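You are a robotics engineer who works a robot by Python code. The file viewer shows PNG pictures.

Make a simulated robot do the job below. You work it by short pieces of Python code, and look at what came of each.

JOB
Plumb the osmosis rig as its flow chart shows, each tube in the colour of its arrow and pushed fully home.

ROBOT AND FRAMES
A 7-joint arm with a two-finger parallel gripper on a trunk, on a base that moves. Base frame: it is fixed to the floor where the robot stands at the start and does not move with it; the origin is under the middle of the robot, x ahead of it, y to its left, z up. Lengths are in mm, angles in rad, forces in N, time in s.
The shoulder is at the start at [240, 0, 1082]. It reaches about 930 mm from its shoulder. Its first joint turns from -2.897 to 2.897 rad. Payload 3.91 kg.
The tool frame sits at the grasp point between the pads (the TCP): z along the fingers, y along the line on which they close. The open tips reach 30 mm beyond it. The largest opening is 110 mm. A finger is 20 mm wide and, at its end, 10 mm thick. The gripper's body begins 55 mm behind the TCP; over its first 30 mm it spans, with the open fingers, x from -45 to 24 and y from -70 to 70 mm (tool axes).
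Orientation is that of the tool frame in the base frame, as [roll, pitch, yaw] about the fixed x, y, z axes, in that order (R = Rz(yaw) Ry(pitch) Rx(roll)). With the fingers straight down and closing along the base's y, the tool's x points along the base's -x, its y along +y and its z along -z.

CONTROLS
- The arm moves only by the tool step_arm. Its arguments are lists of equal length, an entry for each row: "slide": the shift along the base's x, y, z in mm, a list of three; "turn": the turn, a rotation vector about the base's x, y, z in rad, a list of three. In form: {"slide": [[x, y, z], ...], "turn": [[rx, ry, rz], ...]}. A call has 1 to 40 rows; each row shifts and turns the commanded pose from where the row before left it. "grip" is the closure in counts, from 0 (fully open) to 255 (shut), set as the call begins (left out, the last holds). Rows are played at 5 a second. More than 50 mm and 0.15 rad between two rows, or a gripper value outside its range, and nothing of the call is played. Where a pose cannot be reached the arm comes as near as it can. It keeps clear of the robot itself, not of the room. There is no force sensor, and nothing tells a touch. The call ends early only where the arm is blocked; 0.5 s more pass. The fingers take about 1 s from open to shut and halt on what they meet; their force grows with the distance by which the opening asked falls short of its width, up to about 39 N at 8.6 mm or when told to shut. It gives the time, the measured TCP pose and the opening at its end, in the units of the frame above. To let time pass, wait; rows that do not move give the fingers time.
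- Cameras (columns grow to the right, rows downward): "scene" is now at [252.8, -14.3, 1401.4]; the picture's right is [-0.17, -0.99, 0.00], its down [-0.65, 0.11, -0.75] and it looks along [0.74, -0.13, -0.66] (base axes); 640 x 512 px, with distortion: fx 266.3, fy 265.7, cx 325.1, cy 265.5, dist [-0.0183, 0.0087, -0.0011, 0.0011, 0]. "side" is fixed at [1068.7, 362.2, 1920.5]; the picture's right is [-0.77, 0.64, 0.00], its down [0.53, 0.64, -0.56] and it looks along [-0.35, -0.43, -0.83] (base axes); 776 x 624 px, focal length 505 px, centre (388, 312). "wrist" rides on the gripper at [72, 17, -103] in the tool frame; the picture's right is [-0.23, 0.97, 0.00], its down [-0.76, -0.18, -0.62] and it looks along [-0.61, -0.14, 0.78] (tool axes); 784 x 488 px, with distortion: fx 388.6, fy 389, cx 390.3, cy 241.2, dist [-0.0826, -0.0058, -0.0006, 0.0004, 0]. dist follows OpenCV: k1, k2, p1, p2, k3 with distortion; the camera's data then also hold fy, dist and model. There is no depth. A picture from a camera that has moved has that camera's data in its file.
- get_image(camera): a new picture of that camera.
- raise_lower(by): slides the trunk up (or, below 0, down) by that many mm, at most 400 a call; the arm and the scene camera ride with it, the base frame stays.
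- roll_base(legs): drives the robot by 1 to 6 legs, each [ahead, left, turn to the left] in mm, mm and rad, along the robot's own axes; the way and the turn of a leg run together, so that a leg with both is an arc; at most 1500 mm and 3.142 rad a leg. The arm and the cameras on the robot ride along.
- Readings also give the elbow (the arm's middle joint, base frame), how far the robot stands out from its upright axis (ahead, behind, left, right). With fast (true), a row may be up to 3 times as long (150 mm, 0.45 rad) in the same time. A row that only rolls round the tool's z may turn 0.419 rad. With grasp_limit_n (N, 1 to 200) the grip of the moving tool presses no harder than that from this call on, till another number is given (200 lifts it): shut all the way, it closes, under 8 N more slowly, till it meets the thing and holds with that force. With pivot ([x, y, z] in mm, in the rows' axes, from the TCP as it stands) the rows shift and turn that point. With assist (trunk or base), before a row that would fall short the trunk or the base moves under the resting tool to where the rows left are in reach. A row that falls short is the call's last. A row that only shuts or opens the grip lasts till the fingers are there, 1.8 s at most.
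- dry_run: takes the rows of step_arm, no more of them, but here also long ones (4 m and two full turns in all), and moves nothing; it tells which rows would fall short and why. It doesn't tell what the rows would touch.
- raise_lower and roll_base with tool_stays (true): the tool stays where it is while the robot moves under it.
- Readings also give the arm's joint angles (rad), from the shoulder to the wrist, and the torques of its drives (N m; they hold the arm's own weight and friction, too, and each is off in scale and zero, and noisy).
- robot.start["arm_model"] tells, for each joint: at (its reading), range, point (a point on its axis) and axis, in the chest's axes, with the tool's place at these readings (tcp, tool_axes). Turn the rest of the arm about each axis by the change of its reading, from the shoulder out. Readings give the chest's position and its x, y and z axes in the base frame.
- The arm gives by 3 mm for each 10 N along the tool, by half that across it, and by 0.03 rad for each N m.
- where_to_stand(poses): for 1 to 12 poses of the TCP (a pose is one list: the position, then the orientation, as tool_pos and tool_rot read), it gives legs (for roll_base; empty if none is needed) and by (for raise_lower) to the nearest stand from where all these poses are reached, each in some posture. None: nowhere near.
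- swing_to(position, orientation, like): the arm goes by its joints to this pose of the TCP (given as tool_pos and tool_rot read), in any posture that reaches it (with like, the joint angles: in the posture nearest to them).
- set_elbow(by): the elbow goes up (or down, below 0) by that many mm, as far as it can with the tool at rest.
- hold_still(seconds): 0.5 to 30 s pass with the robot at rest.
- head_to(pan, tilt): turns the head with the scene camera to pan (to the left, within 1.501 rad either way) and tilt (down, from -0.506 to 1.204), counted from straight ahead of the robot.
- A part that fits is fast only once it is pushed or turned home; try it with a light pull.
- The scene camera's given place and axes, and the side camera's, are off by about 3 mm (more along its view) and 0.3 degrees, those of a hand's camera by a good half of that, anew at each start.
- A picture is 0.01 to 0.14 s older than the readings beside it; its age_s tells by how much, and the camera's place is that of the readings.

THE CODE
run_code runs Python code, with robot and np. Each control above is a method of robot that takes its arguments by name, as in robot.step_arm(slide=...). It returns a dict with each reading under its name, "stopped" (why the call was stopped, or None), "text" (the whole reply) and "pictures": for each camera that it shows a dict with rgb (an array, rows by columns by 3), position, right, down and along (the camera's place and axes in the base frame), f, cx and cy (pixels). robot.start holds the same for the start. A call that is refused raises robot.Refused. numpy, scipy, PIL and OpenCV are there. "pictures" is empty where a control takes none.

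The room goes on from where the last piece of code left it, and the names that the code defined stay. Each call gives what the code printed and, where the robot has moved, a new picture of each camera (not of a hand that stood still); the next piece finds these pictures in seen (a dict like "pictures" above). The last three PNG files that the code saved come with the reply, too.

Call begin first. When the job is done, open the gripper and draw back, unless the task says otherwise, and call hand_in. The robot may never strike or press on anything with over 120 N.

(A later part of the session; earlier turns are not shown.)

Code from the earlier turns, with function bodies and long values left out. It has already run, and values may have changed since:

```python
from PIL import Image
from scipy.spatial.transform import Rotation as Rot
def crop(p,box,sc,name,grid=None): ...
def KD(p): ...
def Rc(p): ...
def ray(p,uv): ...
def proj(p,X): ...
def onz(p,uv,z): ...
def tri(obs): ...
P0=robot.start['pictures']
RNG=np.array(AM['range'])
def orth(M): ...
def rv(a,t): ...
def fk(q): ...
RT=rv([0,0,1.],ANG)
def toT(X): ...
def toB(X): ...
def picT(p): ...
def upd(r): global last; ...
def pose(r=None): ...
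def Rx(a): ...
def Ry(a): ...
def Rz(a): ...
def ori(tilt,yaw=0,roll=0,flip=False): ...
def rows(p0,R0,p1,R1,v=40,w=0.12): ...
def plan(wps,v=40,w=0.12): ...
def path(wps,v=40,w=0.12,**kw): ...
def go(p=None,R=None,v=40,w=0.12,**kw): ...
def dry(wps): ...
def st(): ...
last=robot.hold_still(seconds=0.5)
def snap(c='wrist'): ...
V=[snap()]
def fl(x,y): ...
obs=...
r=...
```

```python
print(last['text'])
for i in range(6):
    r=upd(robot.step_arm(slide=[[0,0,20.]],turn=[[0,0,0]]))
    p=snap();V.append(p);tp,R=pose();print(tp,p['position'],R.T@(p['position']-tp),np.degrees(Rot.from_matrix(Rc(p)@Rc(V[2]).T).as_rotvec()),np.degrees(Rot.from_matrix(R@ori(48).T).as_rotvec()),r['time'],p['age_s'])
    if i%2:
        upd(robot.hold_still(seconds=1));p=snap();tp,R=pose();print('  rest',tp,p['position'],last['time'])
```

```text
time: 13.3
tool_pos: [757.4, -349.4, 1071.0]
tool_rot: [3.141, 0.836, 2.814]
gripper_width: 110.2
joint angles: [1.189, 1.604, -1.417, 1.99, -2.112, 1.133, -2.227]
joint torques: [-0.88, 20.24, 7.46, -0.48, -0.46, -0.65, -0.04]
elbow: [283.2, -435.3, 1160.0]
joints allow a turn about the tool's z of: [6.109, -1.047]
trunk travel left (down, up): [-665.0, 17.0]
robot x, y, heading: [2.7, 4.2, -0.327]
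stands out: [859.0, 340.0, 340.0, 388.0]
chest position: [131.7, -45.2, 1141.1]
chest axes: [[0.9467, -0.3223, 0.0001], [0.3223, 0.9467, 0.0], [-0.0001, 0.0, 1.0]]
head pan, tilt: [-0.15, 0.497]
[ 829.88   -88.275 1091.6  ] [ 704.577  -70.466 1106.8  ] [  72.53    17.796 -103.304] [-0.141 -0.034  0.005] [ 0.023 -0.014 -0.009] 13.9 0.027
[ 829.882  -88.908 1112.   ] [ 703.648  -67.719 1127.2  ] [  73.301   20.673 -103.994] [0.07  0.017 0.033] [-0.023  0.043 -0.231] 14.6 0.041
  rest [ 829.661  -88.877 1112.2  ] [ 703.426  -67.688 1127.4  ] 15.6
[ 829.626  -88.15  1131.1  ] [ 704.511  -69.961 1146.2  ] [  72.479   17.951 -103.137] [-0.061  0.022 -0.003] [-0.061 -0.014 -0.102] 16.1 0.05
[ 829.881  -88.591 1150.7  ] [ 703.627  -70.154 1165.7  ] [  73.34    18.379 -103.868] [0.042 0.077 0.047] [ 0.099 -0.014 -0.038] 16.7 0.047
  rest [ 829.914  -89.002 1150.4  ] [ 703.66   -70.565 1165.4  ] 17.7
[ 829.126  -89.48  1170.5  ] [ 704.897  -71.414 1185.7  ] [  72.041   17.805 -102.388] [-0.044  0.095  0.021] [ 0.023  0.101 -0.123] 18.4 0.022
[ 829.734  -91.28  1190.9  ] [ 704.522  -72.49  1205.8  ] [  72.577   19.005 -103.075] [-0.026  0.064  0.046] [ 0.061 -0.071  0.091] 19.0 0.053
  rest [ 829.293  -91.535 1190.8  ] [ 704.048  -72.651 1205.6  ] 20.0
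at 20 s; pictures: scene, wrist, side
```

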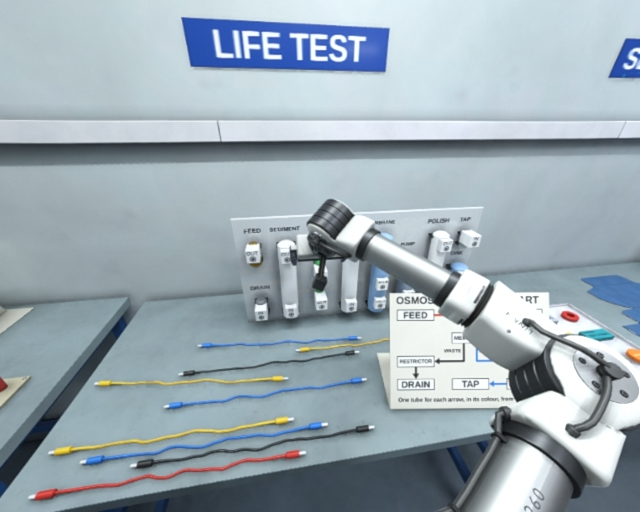

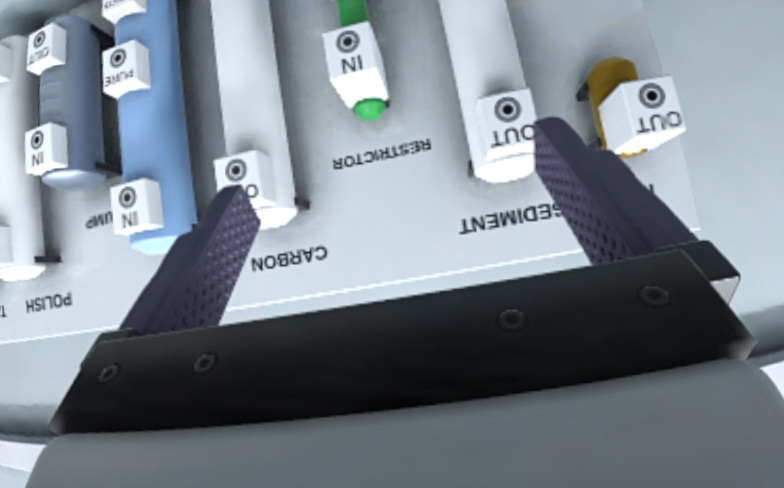

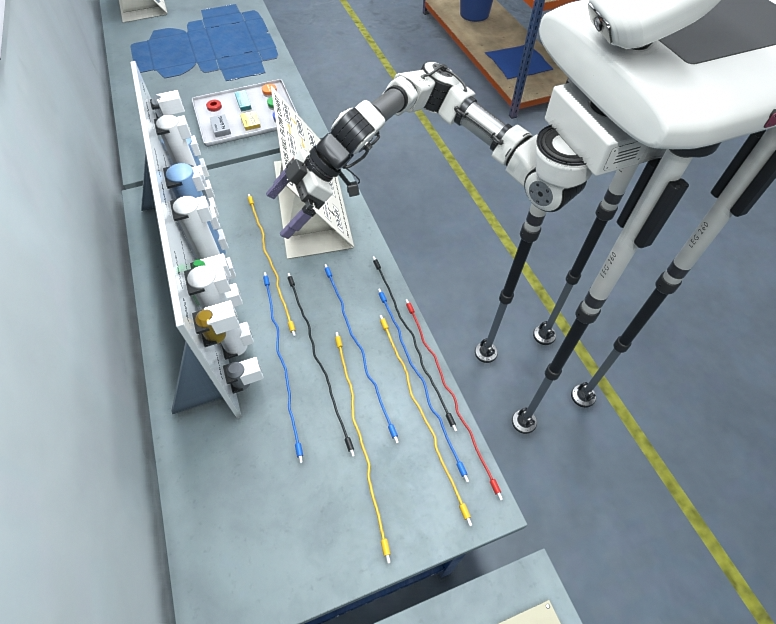

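```python
def chest(r=None):
    r=r or last
    return toT(r['chest position']), RT.T@orth(np.array(r['chest axes']).T)
def ik(p,R,ch,qi,fix=None,it=60):
    c,Rch=ch; pc=Rch.T@(np.array(p,float)-c);Rc_=Rch.T@R;q=np.array(qi,float)
    idx=[i for i in range(7) if i!=fix]
    for k in range(it):
        t,Rr,pts,axs=fk(q)
        e=np.r_[(pc-t)/300,Rot.from_matrix(Rc_@Rr.T).as_rotvec()]
        if np.linalg.norm(e)<1e-3: return q
        J=np.vstack([np.cross(axs,t-pts).T/300,axs.T])[:,idx]
        dq=J.T@np.linalg.solve(J@J.T+1e-4*np.eye(6),e)
        dq*=min(1,0.4/np.abs(dq).max());q[idx]+=dq;q=np.clip(q,RNG[:,0],RNG[:,1])
    return None
def seg(a,b,n): return np.linspace(np.array(a,float),np.array(b,float),n)
CH=dict(TL=toT([668.9,-510.8,1097]),TR=toT([477.5,-860.5,1095]),FL=toT([538,-440,828]),FR=toT([349.6,-811,828]),BL=toT([700,-532,828]))
CH['BR']=CH['BL']+CH['FR']-CH['FL'];print(CH)
def chartpts():
    L=[]
    for s in np.linspace(0,1,30):
        T_=CH['TL']*(1-s)+CH['TR']*s;F=CH['FL']*(1-s)+CH['FR']*s;B=CH['BL']*(1-s)+CH['BR']*s
        L+=[seg(T_,F,20),seg(T_,B,18)]
    return np.vstack(L)
from scipy.spatial import cKDTree
CT=cKDTree(chartpts())
def handballs():
    B=[]
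    for y in(-50,-25,0,25,50):
        for x in(-25,4): B.append((x,y,-72,24))
        B.append((-8,y*.6,-105,38))
    for z in(-130,-155,-180): B.append((0,0,z,45))
    B.append((75,18,-106,24));B+=[(60,10,-140,22),(60,0,-175,25)]
    return np.array(B,float)
HB=handballs()
def balls(q,ch):
    c,Rch=ch;t,R,pts,axs=fk(q);W=pts[5];E=pts[3];Sh=pts[1]
    L=[np.c_[seg(Sh,E,8),[60,55,45,45,45,50,58,60]],np.c_[seg(pts[4],W,7),[50,45,40,40,40,45,52]],np.c_[seg(E,pts[4],3),[60,55,50]],np.c_[HB[:,:3]@R.T+t,HB[:,3]]]
    B=np.vstack(L);B[:,:3]=B[:,:3]@Rch.T+c;return B
def clr(q,ch):
    B=balls(q,ch);d=CT.query(B[:,:3])[0]-B[:,3];na=18
    return d[:na].min(),d[na:].min()
def family(p,R,ch,q3s):
    out=[]
    for q3 in q3s:
        s=np.sign(q3);sol=[]
        for q5,q6 in((0,-1),(0,1),(2*s,1),(-2*s,1),(2*s,-1),(-2*s,-1)):
          for q7 in(-1.5,1.5):
            q=ik(p,R,ch,[-.6*s,1.7,q3,1.4,q5,q6,q7],2,40)
            if q is not None and not any(np.abs(q-o).max()<.1 for o in sol): sol.append(q)
        out+=sol
    return out
st();q=np.array(last['joint angles']);ch=chest();t,R,pts,_=fk(q);print(ch[1]@t+ch[0],clr(q,ch))
for cu,cv in[(140,-200),(200,-200),(260,-200),(200,0),(260,-400)]:
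    ch=(np.array([cu,cv,1160.]),np.eye(3));print('chest',cu,cv)
    for q in family((925,-425,940),ori(20),ch,[-2.4,2.0,2.4]): print(q.round(2),np.round(clr(q,ch)),(fk(q)[2][3]+ch[0]).round())
```

```text
{'TL': array([ 797.257, -269.677, 1097.   ]), 'TR': array([ 727.931, -662.256, 1095.   ]), 'FL': array([ 650.577, -244.528,  828.   ]), 'FR': array([ 590.915, -656.324,  828.   ]), 'BL': array([ 833.508, -279.801,  828.   ]), 'BR': array([ 773.846, -691.597,  828.   ])}
t 20.0 tcp [ 829.3  -91.5 1190.8] z [ 0.744 -0.003 -0.668] y [ 0.003  1.    -0.   ] w 110.2 
 q [1.166, 1.773, -1.227, 1.874, -1.857, 1.225, -2.33] elbow [ 408. -311. 1227.] chest [ 139.   -1. 1141.]
[ 828.546  -91.166 1190.02 ] (np.float64(260.50243025239695), np.float64(166.42265025278164))
chest 140 -200
[ 0.7   1.94 -2.4   1.07  2.36 -0.78  0.02] [27.  9.] [ 519. -405. 1265.]
[-0.13  1.77  2.    1.07 -1.67 -1.08 -0.95] [22.  9.] [ 597. -185. 1215.]
[-0.13  1.77  2.    1.07  1.47  1.08  2.19] [22.  9.] [ 597. -185. 1215.]
[-0.    1.94  2.4   1.07 -2.07 -0.88 -0.88] [30.  9.] [ 585. -223. 1265.]
[-0.    1.94  2.4   1.07  1.07  0.88  2.27] [30.  9.] [ 585. -223. 1265.]
chest 200 -200
[ 0.83  2.07 -2.4   1.38  2.3  -0.64  0.12] [33.  9.] [ 539. -427. 1309.]
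[-0.23  1.85  2.    1.38 -1.6  -1.06 -1.17] [32.  9.] [ 648. -150. 1244.]
[-0.23  1.85  2.    1.38  1.54  1.06  1.97] [32.  9.] [ 648. -150. 1244.]
[-0.06  2.07  2.4   1.38 -1.98 -0.79 -1.09] [37.  9.] [ 630. -204. 1309.]
[-0.06  2.07  2.4   1.38  1.16  0.79  2.05] [37.  9.] [ 630. -204. 1309.]
chest 260 -200
[-0.3   1.92  2.    1.63 -1.55 -1.04 -1.35] [38.  8.] [ 697. -129. 1270.]
[-0.3   1.92  2.    1.63  1.59  1.04  1.79] [38.  9.] [ 697. -130. 1270.]
chest 200 0
[ 0.89  1.8  -2.4   0.71  2.55 -0.95 -0.49] [21.  9.] [ 543. -262. 1216.]
[ 0.89  1.8  -2.4   0.71 -0.59  0.95  2.65] [21.  9.] [ 543. -262. 1216.]
[ 0.33  1.68  2.    0.71 -1.66 -1.2  -1.07] [18.  9.] [ 630. -147. 1186.]
[0.33 1.68 2.   0.71 1.48 1.2  2.08] [18.  9.] [ 629. -147. 1186.]
[ 0.42  1.8   2.4   0.71 -2.07 -1.06 -1.02] [26.  9.] [ 617. -166. 1216.]
[0.42 1.8  2.4  0.71 1.07 1.07 2.12] [26.  9.] [ 617. -166. 1216.]
chest 260 -400
[-0.75  1.99  2.    1.83 -1.56 -0.89 -1.09] [34.  9.] [ 627. -194. 1291.]
[-0.75  1.99  2.    1.82  1.58  0.89  2.05] [34.  9.] [ 627. -194. 1291.]
at 20 s; pictures: none, as the robot has not moved
```

```python
def rpy(R): return Rot.from_matrix(RT@R).as_euler('xyz').tolist()
go((740,120,1180),ori(48));st()
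ch=chest()
F=family((760,120,1120),ori(45),ch,[1.4,1.8,2.2])
for q in F: print(q.round(2),np.round(clr(q,ch)),(fk(q)[2][3]+ch[0]).round())
q1=np.array(last['joint angles'])
for q in F:
    if q[6]<0:
        tr=[q1+(q-q1)*s for s in np.linspace(0,1,9)]
        print(q.round(2));print(np.array([np.r_[fk(x)[0]+ch[0],fk(x)[2][3]+ch[0],clr(x,ch)] for x in tr]).round())
```

```text
t 21.6 tcp [ 740.8  122.5 1177.6] z [ 0.744  0.001 -0.668] y [-0.003  1.    -0.002] w 110.2 
 q [0.82, 1.902, -1.265, 2.149, -1.955, 1.477, -1.738] elbow [ 494. -224. 1277.] chest [ 140.   -0. 1150.]
[-1.43  1.86  1.4   2.13 -1.31 -1.   -0.91] [410. 335.] [ 323.  335. 1258.]
[-1.43  1.86  1.4   2.13  1.83  1.    2.23] [410. 335.] [ 323.  335. 1258.]
[-1.43  1.86  1.4   2.13 -1.31 -1.   -0.91]
[[ 741.  124. 1177.  494. -224. 1277.  296.  357.]
 [ 608.  330. 1333.  541. -148. 1285.  280.  578.]
 [ 383.  375. 1499.  566.  -66. 1291.  303.  694.]
 [ 197.  235. 1629.  571.   17. 1294.  354.  726.]
 [ 165.  -11. 1682.  558.   97. 1293.  419.  687.]
 [ 311. -218. 1637.  526.  172. 1289.  489.  586.]
 [ 549. -265. 1502.  476.  241. 1281.  462.  403.]
 [ 736. -125. 1314.  408.  297. 1270.  387.  296.]
 [ 760.  121. 1120.  323.  335. 1258.  410.  335.]]
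at 22 s; pictures: scene, wrist, side
```

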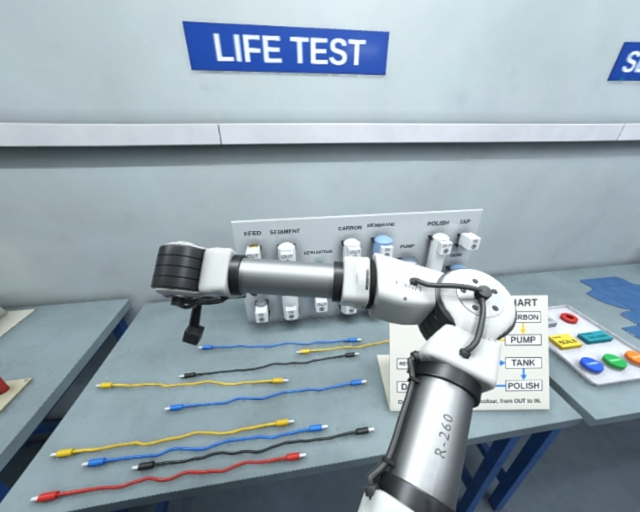

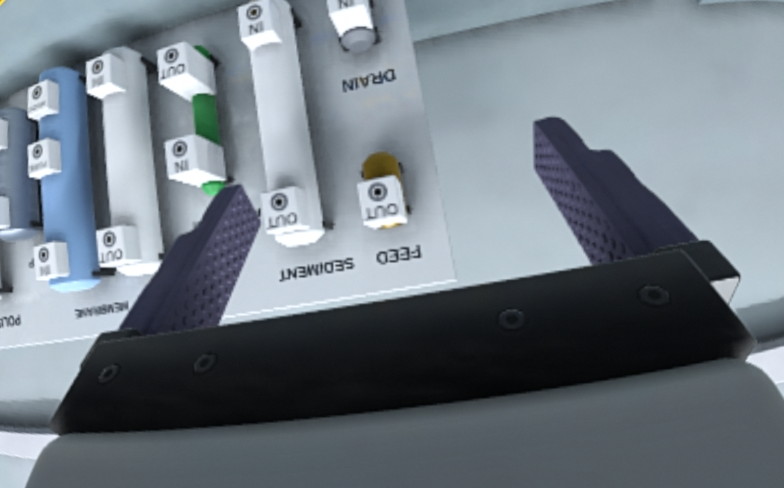

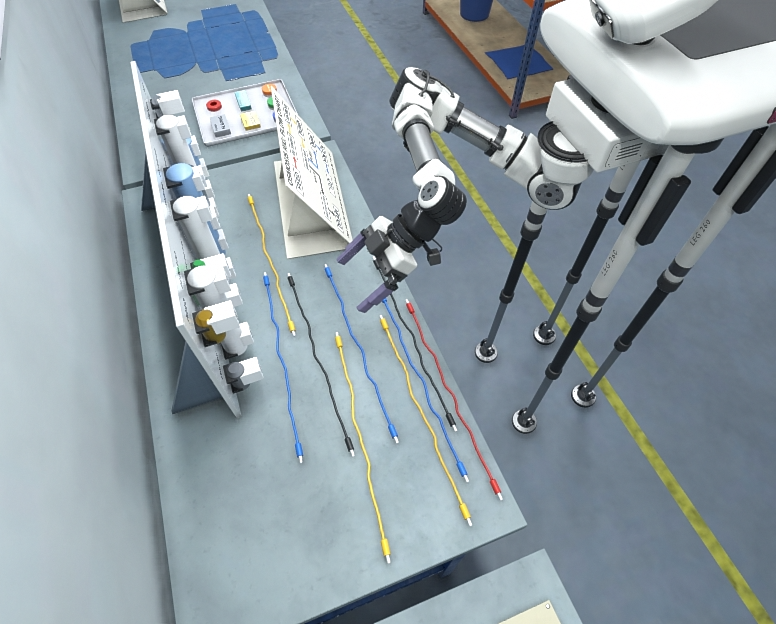

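```python
def swing(p,R,q):
    try:
        r=upd(robot.swing_to(position=toB(p).tolist(),orientation=rpy(R),like=[float(x) for x in q]));st();return True
    except robot.Refused as e: print('refused',e);return False
swing((760,120,1120),ori(45),F[0])
```

```text
refused it found no way there; nothing moved
at 22 s; pictures: scene, wrist, side
```

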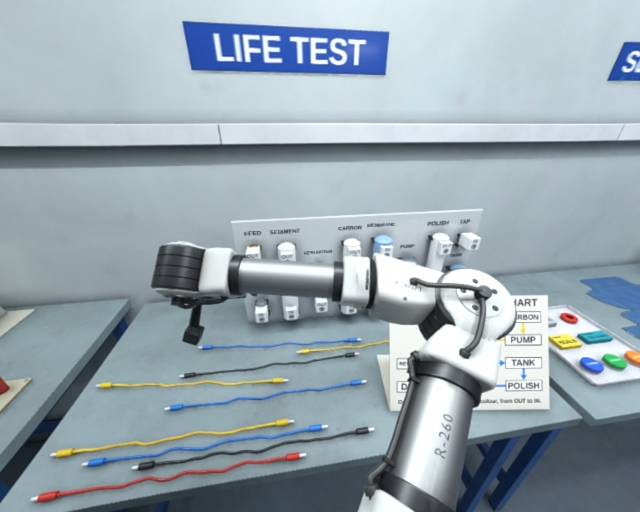

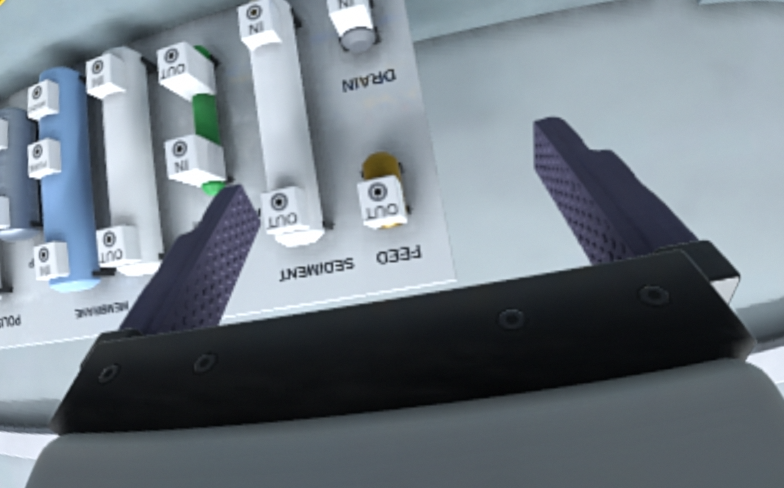

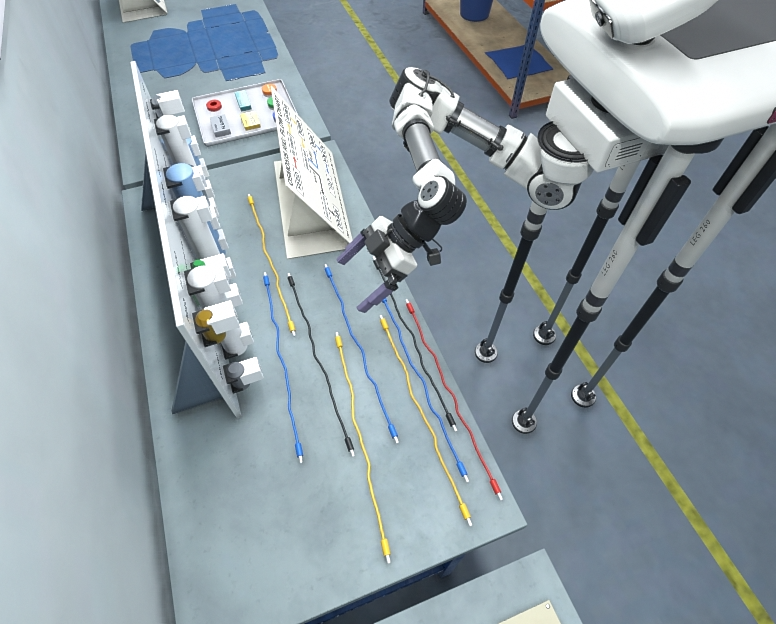

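```python
from scipy.optimize import least_squares
ch=chest();q1=np.array(last['joint angles'])
def qW(W,q3,q567,qi):
    f=lambda x: ch[1]@fk(np.r_[x[0],x[1],q3,x[2],q567])[2][5]+ch[0]-W
    x=least_squares(f,qi).x;return np.r_[x[0],x[1],q3,x[2],q567]
W=np.array([660,330,1330.])
QS=[qW(W,q3,q567,[-.6-q3*.5,1.5,1.5]) for q3,q567 in [(-1.1,(-1.9,1.0,-1.6)),(-.55,(-1.8,.5,-1.4)),(0,(-1.6,0.05,-1.2)),(.55,(-1.4,-.5,-1.1)),(1.1,(-1.2,-1.,-1.)),(1.5,(-1.2,-1.3,-1))]]
qa=q1
for q in QS:
    print(q.round(2));print(np.array([np.r_[fk(x)[0]+ch[0],fk(x)[2][3]+ch[0],clr(x,ch)] for x in seg(qa,q,3)[1:]]).round());qa=q
```

```text
[ 0.05  1.57 -1.1   1.55 -1.9   1.   -1.6 ]
[[ 758.  319. 1218.  574. -119. 1223.  237.  507.]
 [ 726.  500. 1234.  601.   14. 1167.  286.  626.]]
[-0.27  1.23 -0.55  1.55 -1.8   0.5  -1.4 ]
[[ 667.  541. 1340.  594.   66. 1112.  316.  648.]
 [ 669.  516. 1418.  571.  111. 1057.  349.  637.]]
[-0.67  1.12  0.    1.55 -1.6   0.05 -1.2 ]
[[ 675.  461. 1501.  543.  165. 1042.  402.  640.]
 [ 726.  397. 1512.  506.  210. 1025.  447.  625.]]
[-1.06  1.23  0.55  1.55 -1.4  -0.5  -1.1 ]
[[ 782.  321. 1507.  471.  256. 1042.  497.  592.]
 [ 840.  293. 1419.  425.  296. 1057.  511.  545.]]
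[-1.39  1.57  1.1   1.55 -1.2  -1.   -1.  ]
[[ 865.  289. 1340.  386.  328. 1112.  512.  530.]
 [ 839.  364. 1237.  337.  348. 1167.  512.  574.]]
[-1.5   1.96  1.5   1.55 -1.2  -1.3  -1.  ]
[[ 803.  402. 1203.  319.  343. 1230.  512.  586.]
 [ 735.  462. 1192.  300.  328. 1290.  512.  609.]]
at 22 s; pictures: none, as the robot has not moved
```

```python
for q in QS:
    ch=chest();t,R,_,_=fk(q)
    if not swing(ch[1]@t+ch[0],ch[1]@R,q): break
```

```text
t 23.6 tcp [ 727.6  498.2 1234.5] z [ 0.324  0.821 -0.469] y [-0.158  0.536  0.829] w 110.2 
 q [0.113, 1.738, -1.269, 1.543, -1.744, 0.836, -1.555] elbow [ 594.   -9. 1220.] chest [ 140.   -1. 1147.]
t 25.5 tcp [ 671.2  513.6 1413.9] z [0.055 0.902 0.428] y [ 0.397 -0.414  0.819] w 110.2 
 q [0.119, 1.721, -1.272, 1.564, -1.559, -0.148, -0.986] elbow [ 597.   -9. 1215.] chest [ 140.   -0. 1152.]
t 27.5 tcp [ 727.5  394.7 1515. ] z [0.327 0.321 0.889] y [ 0.833 -0.543 -0.111] w 110.2 
 q [0.164, 2.04, -1.573, 1.55, -0.813, -1.176, -0.422] elbow [ 561.  -16. 1314.] chest [ 140.   -0. 1151.]
t 33.0 tcp [ 840.4  292.5 1419.1] z [ 0.881 -0.184  0.435] y [ 0.454  0.077 -0.888] w 110.2 
 q [-1.485, 1.881, 1.414, 1.546, -1.592, 0.309, -1.719] elbow [ 305.  336. 1265.] chest [ 140.   -0. 1148.]
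refused it found no way there; nothing moved
at 33 s; pictures: scene, wrist, side
```

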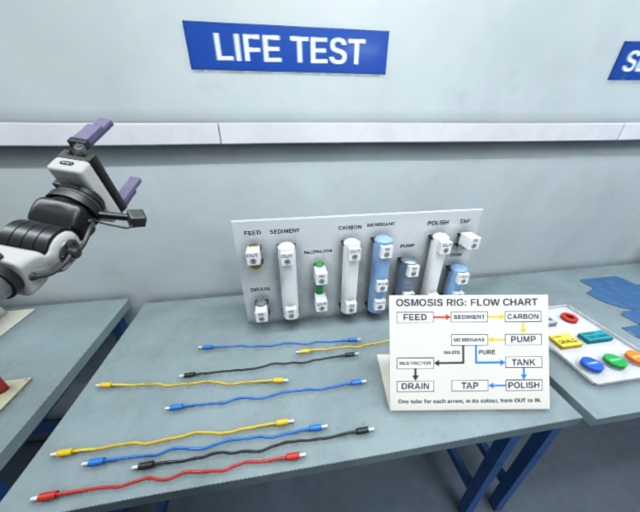

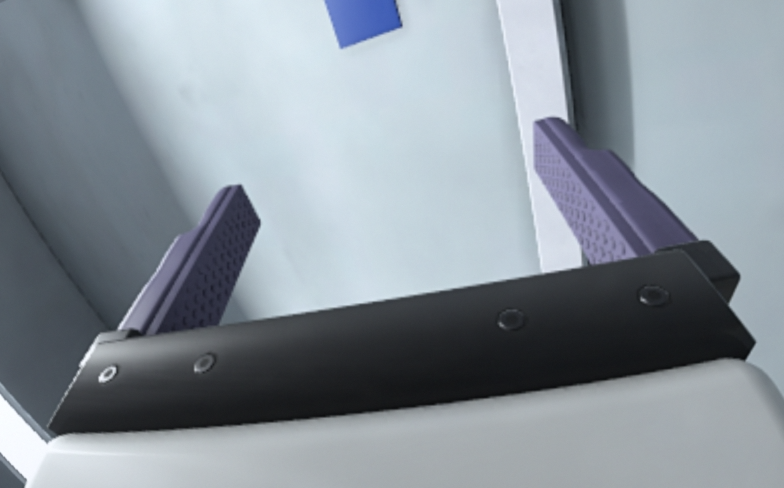

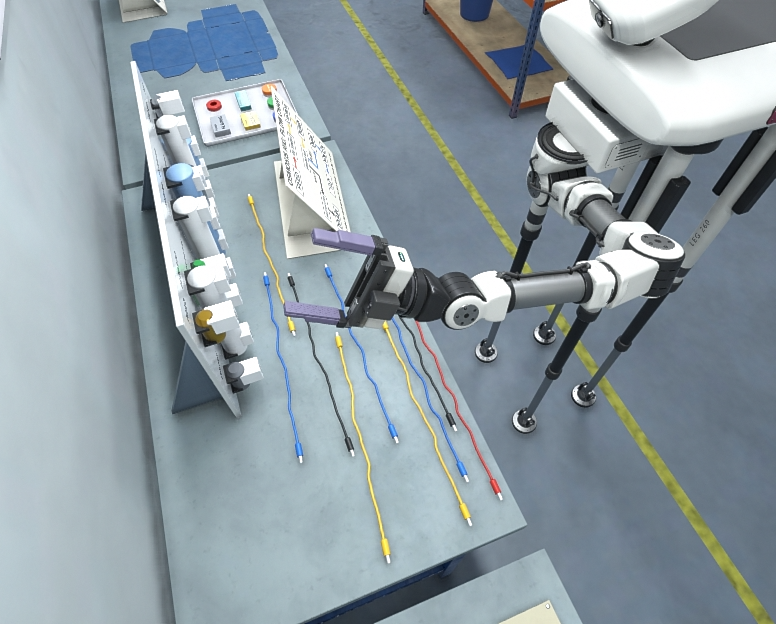

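```python
SC0=picT(seen['scene']);SD0=picT(P0['side'])
crop(SC0,(225,195,495,335),4,'a.png')
def swq(q):
    ch=chest();t,R,_,_=fk(q);print('to',(ch[1]@t+ch[0]).round())
    return swing(ch[1]@t+ch[0],ch[1]@R,q)
for w in [(-1.45,-.3,-1.4),(-1.3,-.9,-1.1)]:
    q=np.array(last['joint angles']);q[4:]=w
    if not swq(q):break
```

```text
to [ 864.  333. 1307.]
refused it found no way there; nothing moved
at 33 s; pictures: scene, wrist, side, a.png
```

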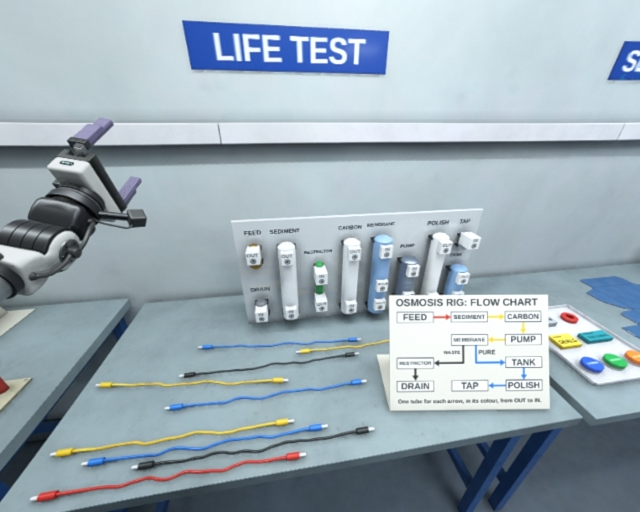

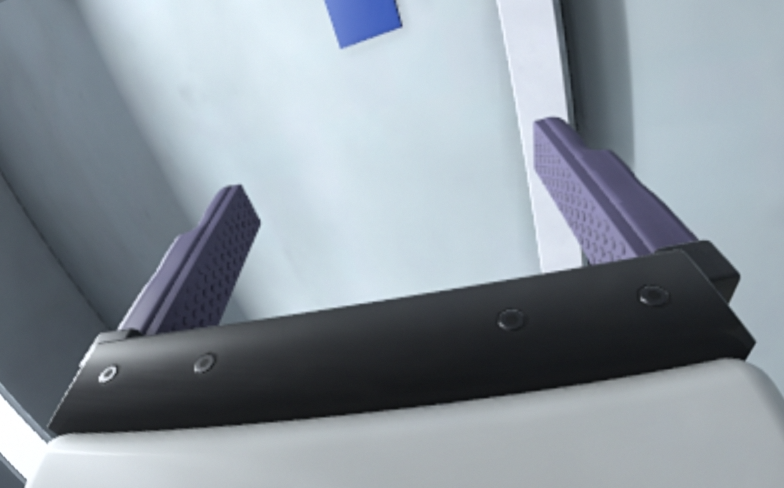

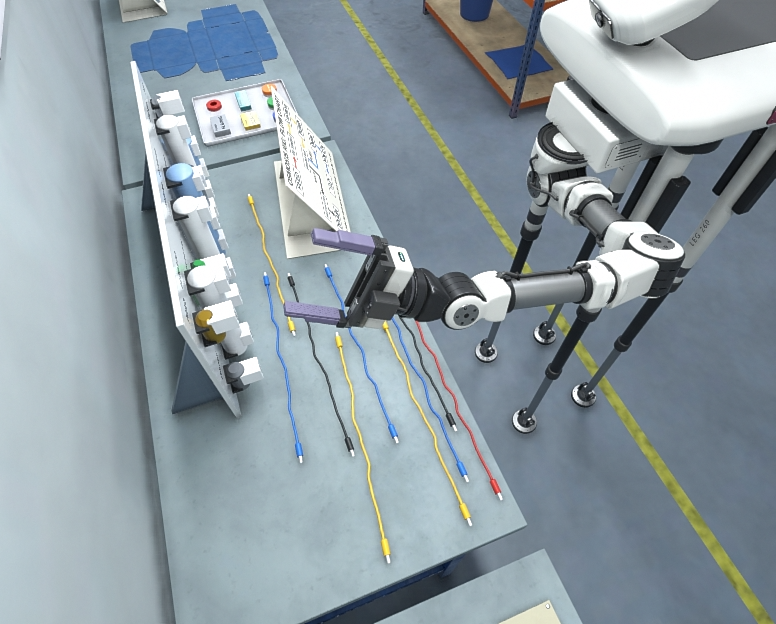

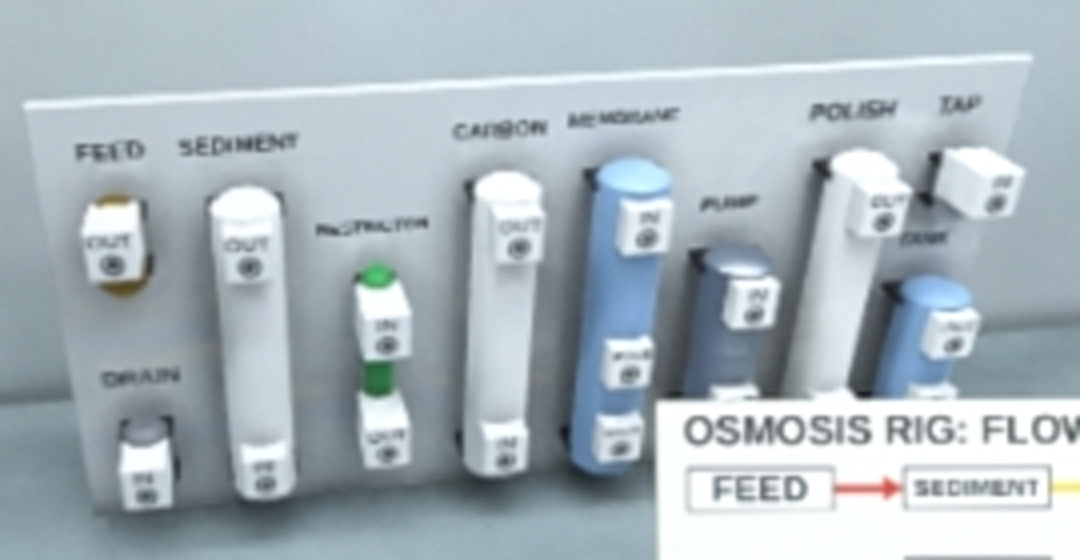

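```python
def qpath(qb,n=10,**kw):
    ch=chest();qa=np.array(last['joint angles']);w=[]
    for q in seg(qa,qb,n+1)[1:]:
        t,R,_,_=fk(q);w.append((ch[1]@t+ch[0],ch[1]@R))
    return path(w,v=48,w=.145,**kw)
q=np.array(last['joint angles']);q[5]=-0.9;q[0]=-1.3
qpath(q,12);st()
```

```text
t 36.3 tcp [ 870.3  244.8 1200.1] z [ 0.766 -0.006 -0.643] y [-0.626  0.226 -0.747] w 110.2 
 q [-1.304, 1.911, 1.443, 1.546, -1.63, -0.867, -1.716] elbow [ 362.  316. 1273.] chest [ 140.   -0. 1148.]
at 36 s; pictures: scene, wrist, side
```

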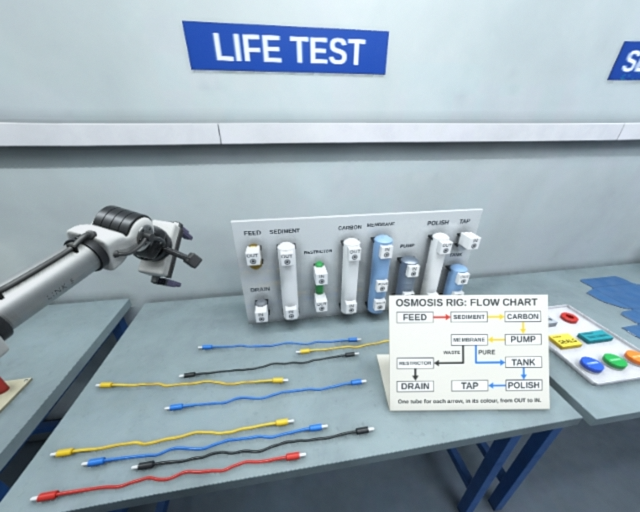

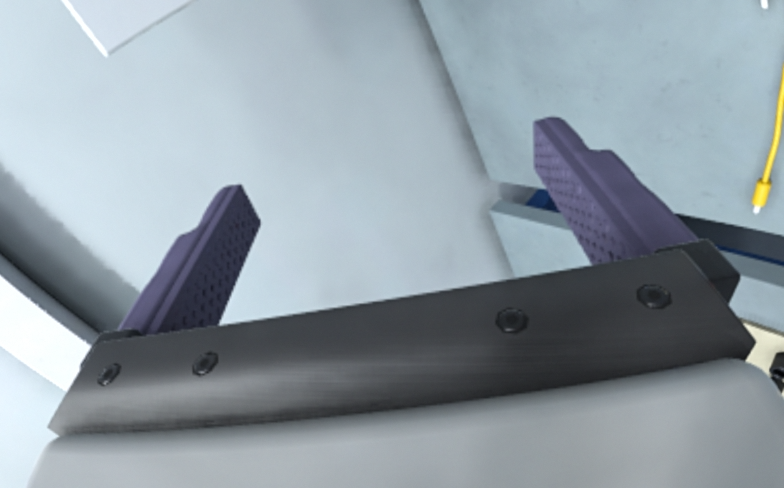

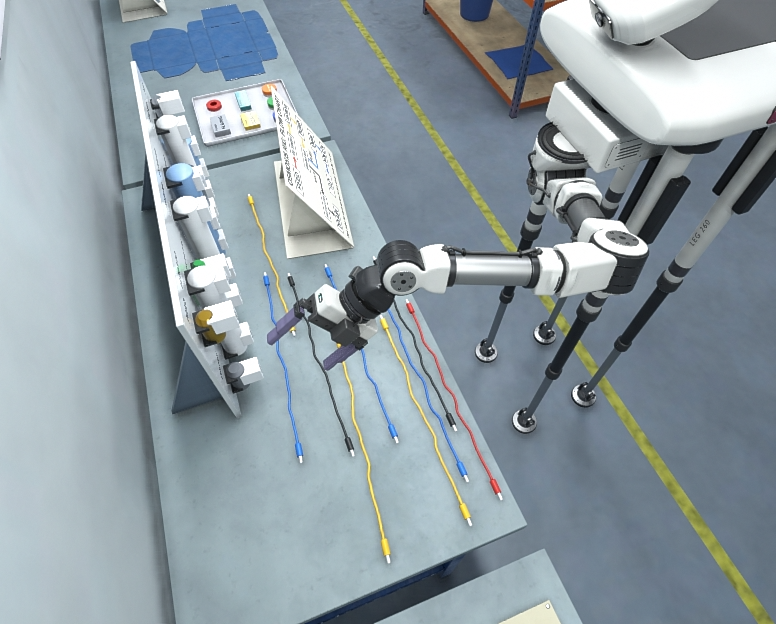

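```python
go((780,170,1200),ori(45));st()
upd(robot.roll_base(legs=[[60,-220,0]]));st()
V=[]
def look(p,R,L=None):
    go(p,R);upd(robot.hold_still(seconds=0.5));s=snap();(V if L is None else L).append(s)
    print(s['tcp'].round(1),last['joint angles'],np.round(clr(np.array(last['joint angles']),chest())));return s
for p,R in [((860,60,1170),ori(45)),((860,-60,1170),ori(45)),((860,-180,1200),ori(42)),((870,-300,1220),ori(38)),((870,-420,1220),ori(35)),((870,-540,1220),ori(35))]:
    look(p,R)
for i in (3,4,5): Image.fromarray(V[i]['rgb'][::-1,::-1]).save(f'v{i}.png')
```

```text
t 39.2 tcp [ 779.2  170.7 1199.4] z [ 0.708  0.003 -0.706] y [-0.001  1.     0.003] w 110.2 
 q [-1.442, 1.897, 1.271, 1.918, -1.536, -1.066, -0.642] elbow [ 317.  329. 1274.] chest [ 140.    0. 1150.]
t 41.8 tcp [ 838.5  -44.4 1199.7] z [ 0.71   0.004 -0.705] y [-0.003  1.     0.002] w 110.2 
 q [-1.442, 1.897, 1.272, 1.916, -1.538, -1.066, -0.644] elbow [ 377.  116. 1274.] chest [ 200. -215. 1150.]
[ 861.7   59.  1170. ] [-1.466, 1.773, 1.323, 1.707, -1.571, -1.033, -0.337] [352. 282.]
[ 860.1  -60.9 1172.5] [-1.374, 1.873, 1.335, 1.913, -1.459, -1.044, -0.703] [262. 176.]
[ 856.6 -177.8 1198.7] [-1.133, 1.895, 1.248, 1.93, -1.424, -1.283, -0.925] [229. 134.]
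[ 869.9 -304.1 1218.8] [-0.773, 1.908, 1.229, 1.78, -1.395, -1.496, -1.063] [236. 143.]
[ 871.6 -417.  1222.2] [-0.452, 1.922, 1.278, 1.599, -1.367, -1.613, -1.162] [218. 147.]
[ 870.  -538.5 1216.6] [-0.117, 1.943, 1.389, 1.358, -1.316, -1.63, -1.227] [193. 142.]
at 52 s; pictures: scene, wrist, side, v3.png, v4.png, v5.png
```

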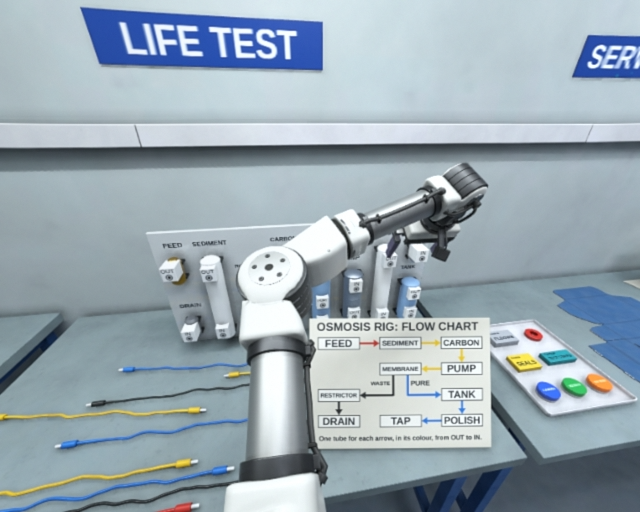

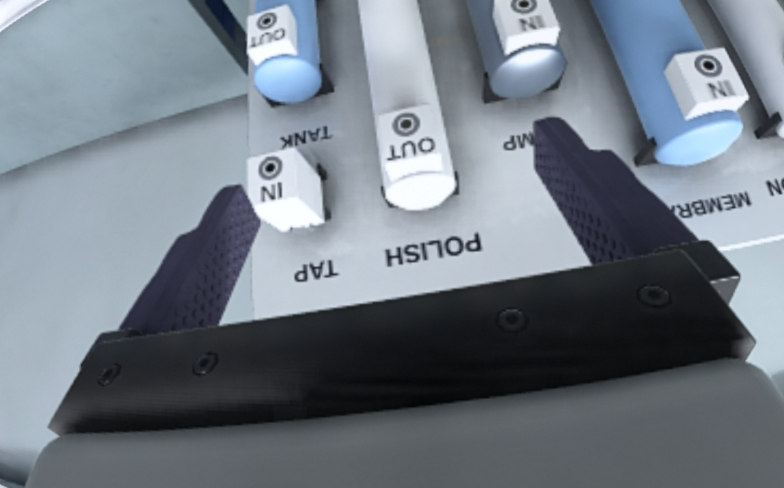

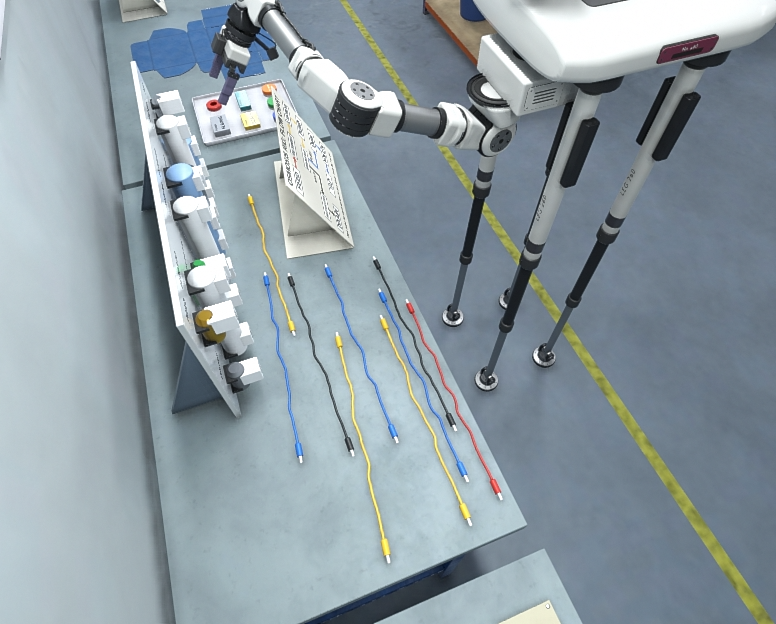

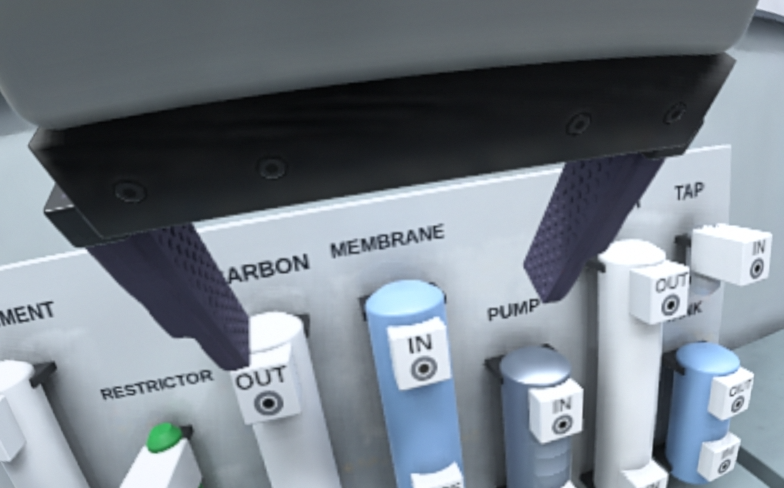

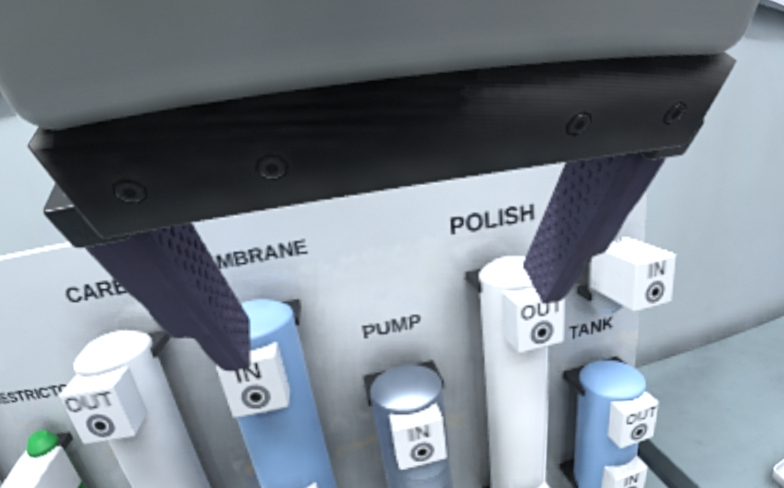

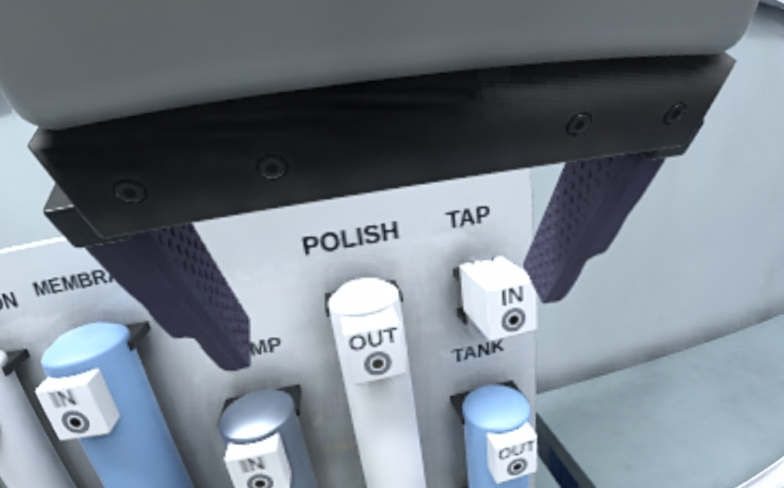

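```python
def pred(wps,n=4):
    q=np.array(last['joint angles']);ch=chest();p,R=pose();out=[]
    for wp in wps:
        p1=p if wp[0] is None else np.array(wp[0],float);R1=R if wp[1] is None else wp[1]
        a=Rot.from_matrix(R1@R.T).as_rotvec();m=np.array([1e9,1e9])
        for s in np.linspace(0,1,n+1)[1:]:
            pp=p+(p1-p)*s;RR=Rot.from_rotvec(a*s).as_matrix()@R
            q2=ik(pp,RR,ch,q,2)
            if q2 is None: q2=ik(pp,RR,ch,q)
            if q2 is None: print('no ik',pp);return None
            q=q2;m=np.minimum(m,clr(q,ch))
        out.append(m);print('pred',p1.round(),q.round(2),m.round());p,R=p1,R1
    return np.min(out,0)
go((895,-540,1130),ori(22));st()
r=upd(robot.set_elbow(by=100));print(r['text'][:300]);st()
pred([((895,-600,1060),ori(20)),((895,-480,1060),ori(20)),((895,-360,1060),ori(20)),((895,-240,1060),ori(20))])
```

```text
t 52.8 tcp [ 896.8 -541.7 1130.8] z [ 0.369 -0.001 -0.929] y [-0.002  1.    -0.002] w 110.2 
 q [-0.049, 1.798, 1.422, 1.173, -1.382, -1.632, -1.114] elbow [ 649. -234. 1237.] chest [ 200. -215. 1151.]
time: 54.2
tool_pos: [676.6, -800.1, 1131.1]
tool_rot: [-3.139, 0.38, 2.819]
gripper_width: 110.2
joint angles: [-0.002, 2.147, 1.977, 1.173, -1.923, -1.285, -1.084]
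joint torques: [-0.57, 26.59, -5.2, -4.33, 0.41, 0.1, 0.05]
elbow: [497.8, -430.0, 1335.8]
trunk travel left (down, up): [-665.0, 17.0
t 54.2 tcp [ 897.2 -541.3 1131.1] z [ 0.371 -0.001 -0.929] y [-0.002  1.    -0.002] w 110.2 
 q [-0.002, 2.147, 1.977, 1.173, -1.923, -1.285, -1.084] elbow [ 609. -248. 1336.] chest [ 200. -216. 1152.]
pred [ 895. -600. 1060.] [ 0.14  1.97  1.98  1.05 -1.8  -1.29 -1.14] [127.  36.]
pred [ 895. -480. 1060.] [-0.18  2.1   1.98  1.4  -1.86 -1.15 -1.14] [117.  21.]
pred [ 895. -360. 1060.] [-0.48  2.16  1.93  1.59 -1.88 -1.06 -1.03] [110.  14.]
pred [ 895. -240. 1060.] [-0.76  2.16  1.88  1.67 -1.89 -1.01 -0.84] [106.  13.]
at 54 s; pictures: scene, wrist, side
```

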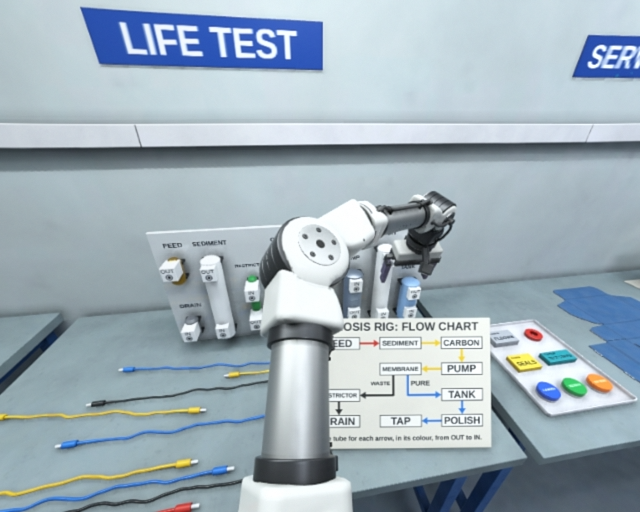

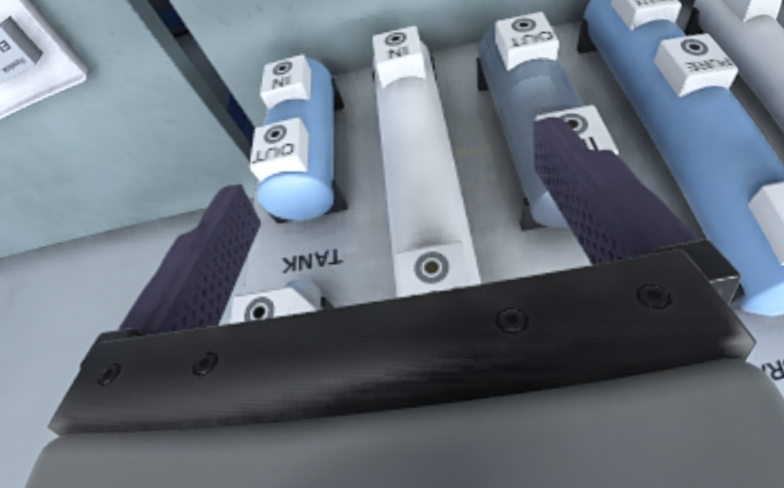

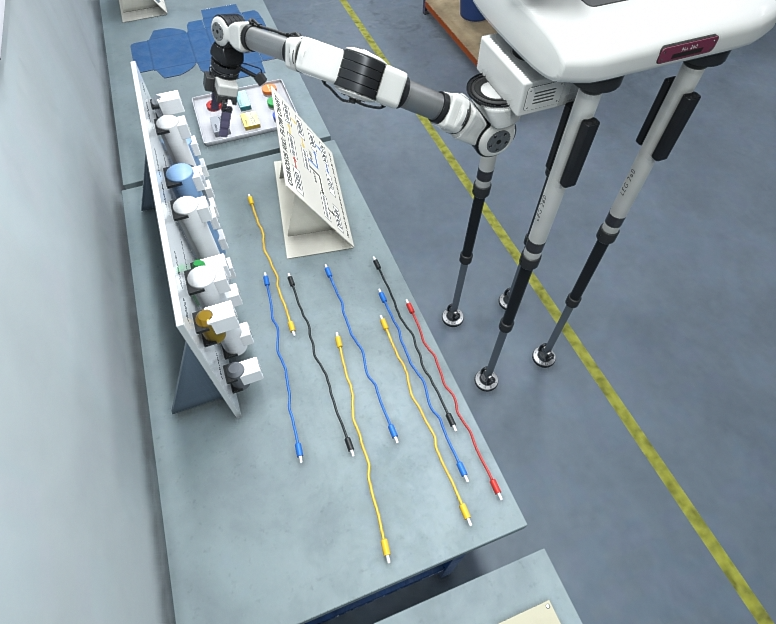

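```python
V.append(snap())
for p,R in [((900,-610,1060),ori(20)),((900,-500,1070),ori(18)),((900,-400,1095),ori(15)),((900,-290,1095),ori(15)),((900,-170,1095),ori(15)),((890,-100,1000),ori(28)),((890,10,980),ori(28)),((890,110,980),ori(28)),((890,60,1100),ori(20))]:
    look(p,R)
for i in (8,10,13): Image.fromarray(V[i]['rgb'][::-1,::-1]).save(f'v{i}.png')
```

```text
[ 897.6 -608.9 1060.9] [0.164, 1.915, 1.89, 0.993, -1.709, -1.351, -1.136] [127.  40.]
[ 900.7 -503.7 1070.4] [-0.157, 1.906, 1.714, 1.278, -1.656, -1.395, -1.121] [132.  39.]
[ 899.9 -397.9 1094.4] [-0.41, 1.894, 1.58, 1.405, -1.672, -1.477, -1.005] [149.  59.]
[ 899.2 -286.4 1093.2] [-0.668, 1.878, 1.532, 1.527, -1.676, -1.454, -0.88] [148.  54.]
[ 900.3 -171.8 1095.9] [-0.88, 1.861, 1.497, 1.531, -1.695, -1.449, -0.677] [174.  92.]
[ 888.  -100.2 1001.4] [-1.131, 1.716, 1.607, 1.789, -1.381, -1.115, -0.738] [138. 106.]
[892.3  10.  977.8] [-1.239, 1.648, 1.63, 1.623, -1.445, -1.059, -0.438] [236. 215.]
[888.3 110.9 979.3] [-1.295, 1.606, 1.587, 1.421, -1.536, -1.077, -0.152] [332. 310.]
[ 888.5   57.9 1101.5] [-1.185, 1.82, 1.496, 1.356, -1.73, -1.351, -0.199] [329. 269.]
at 68 s; pictures: scene, wrist, side, v8.png, v10.png, v13.png
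```

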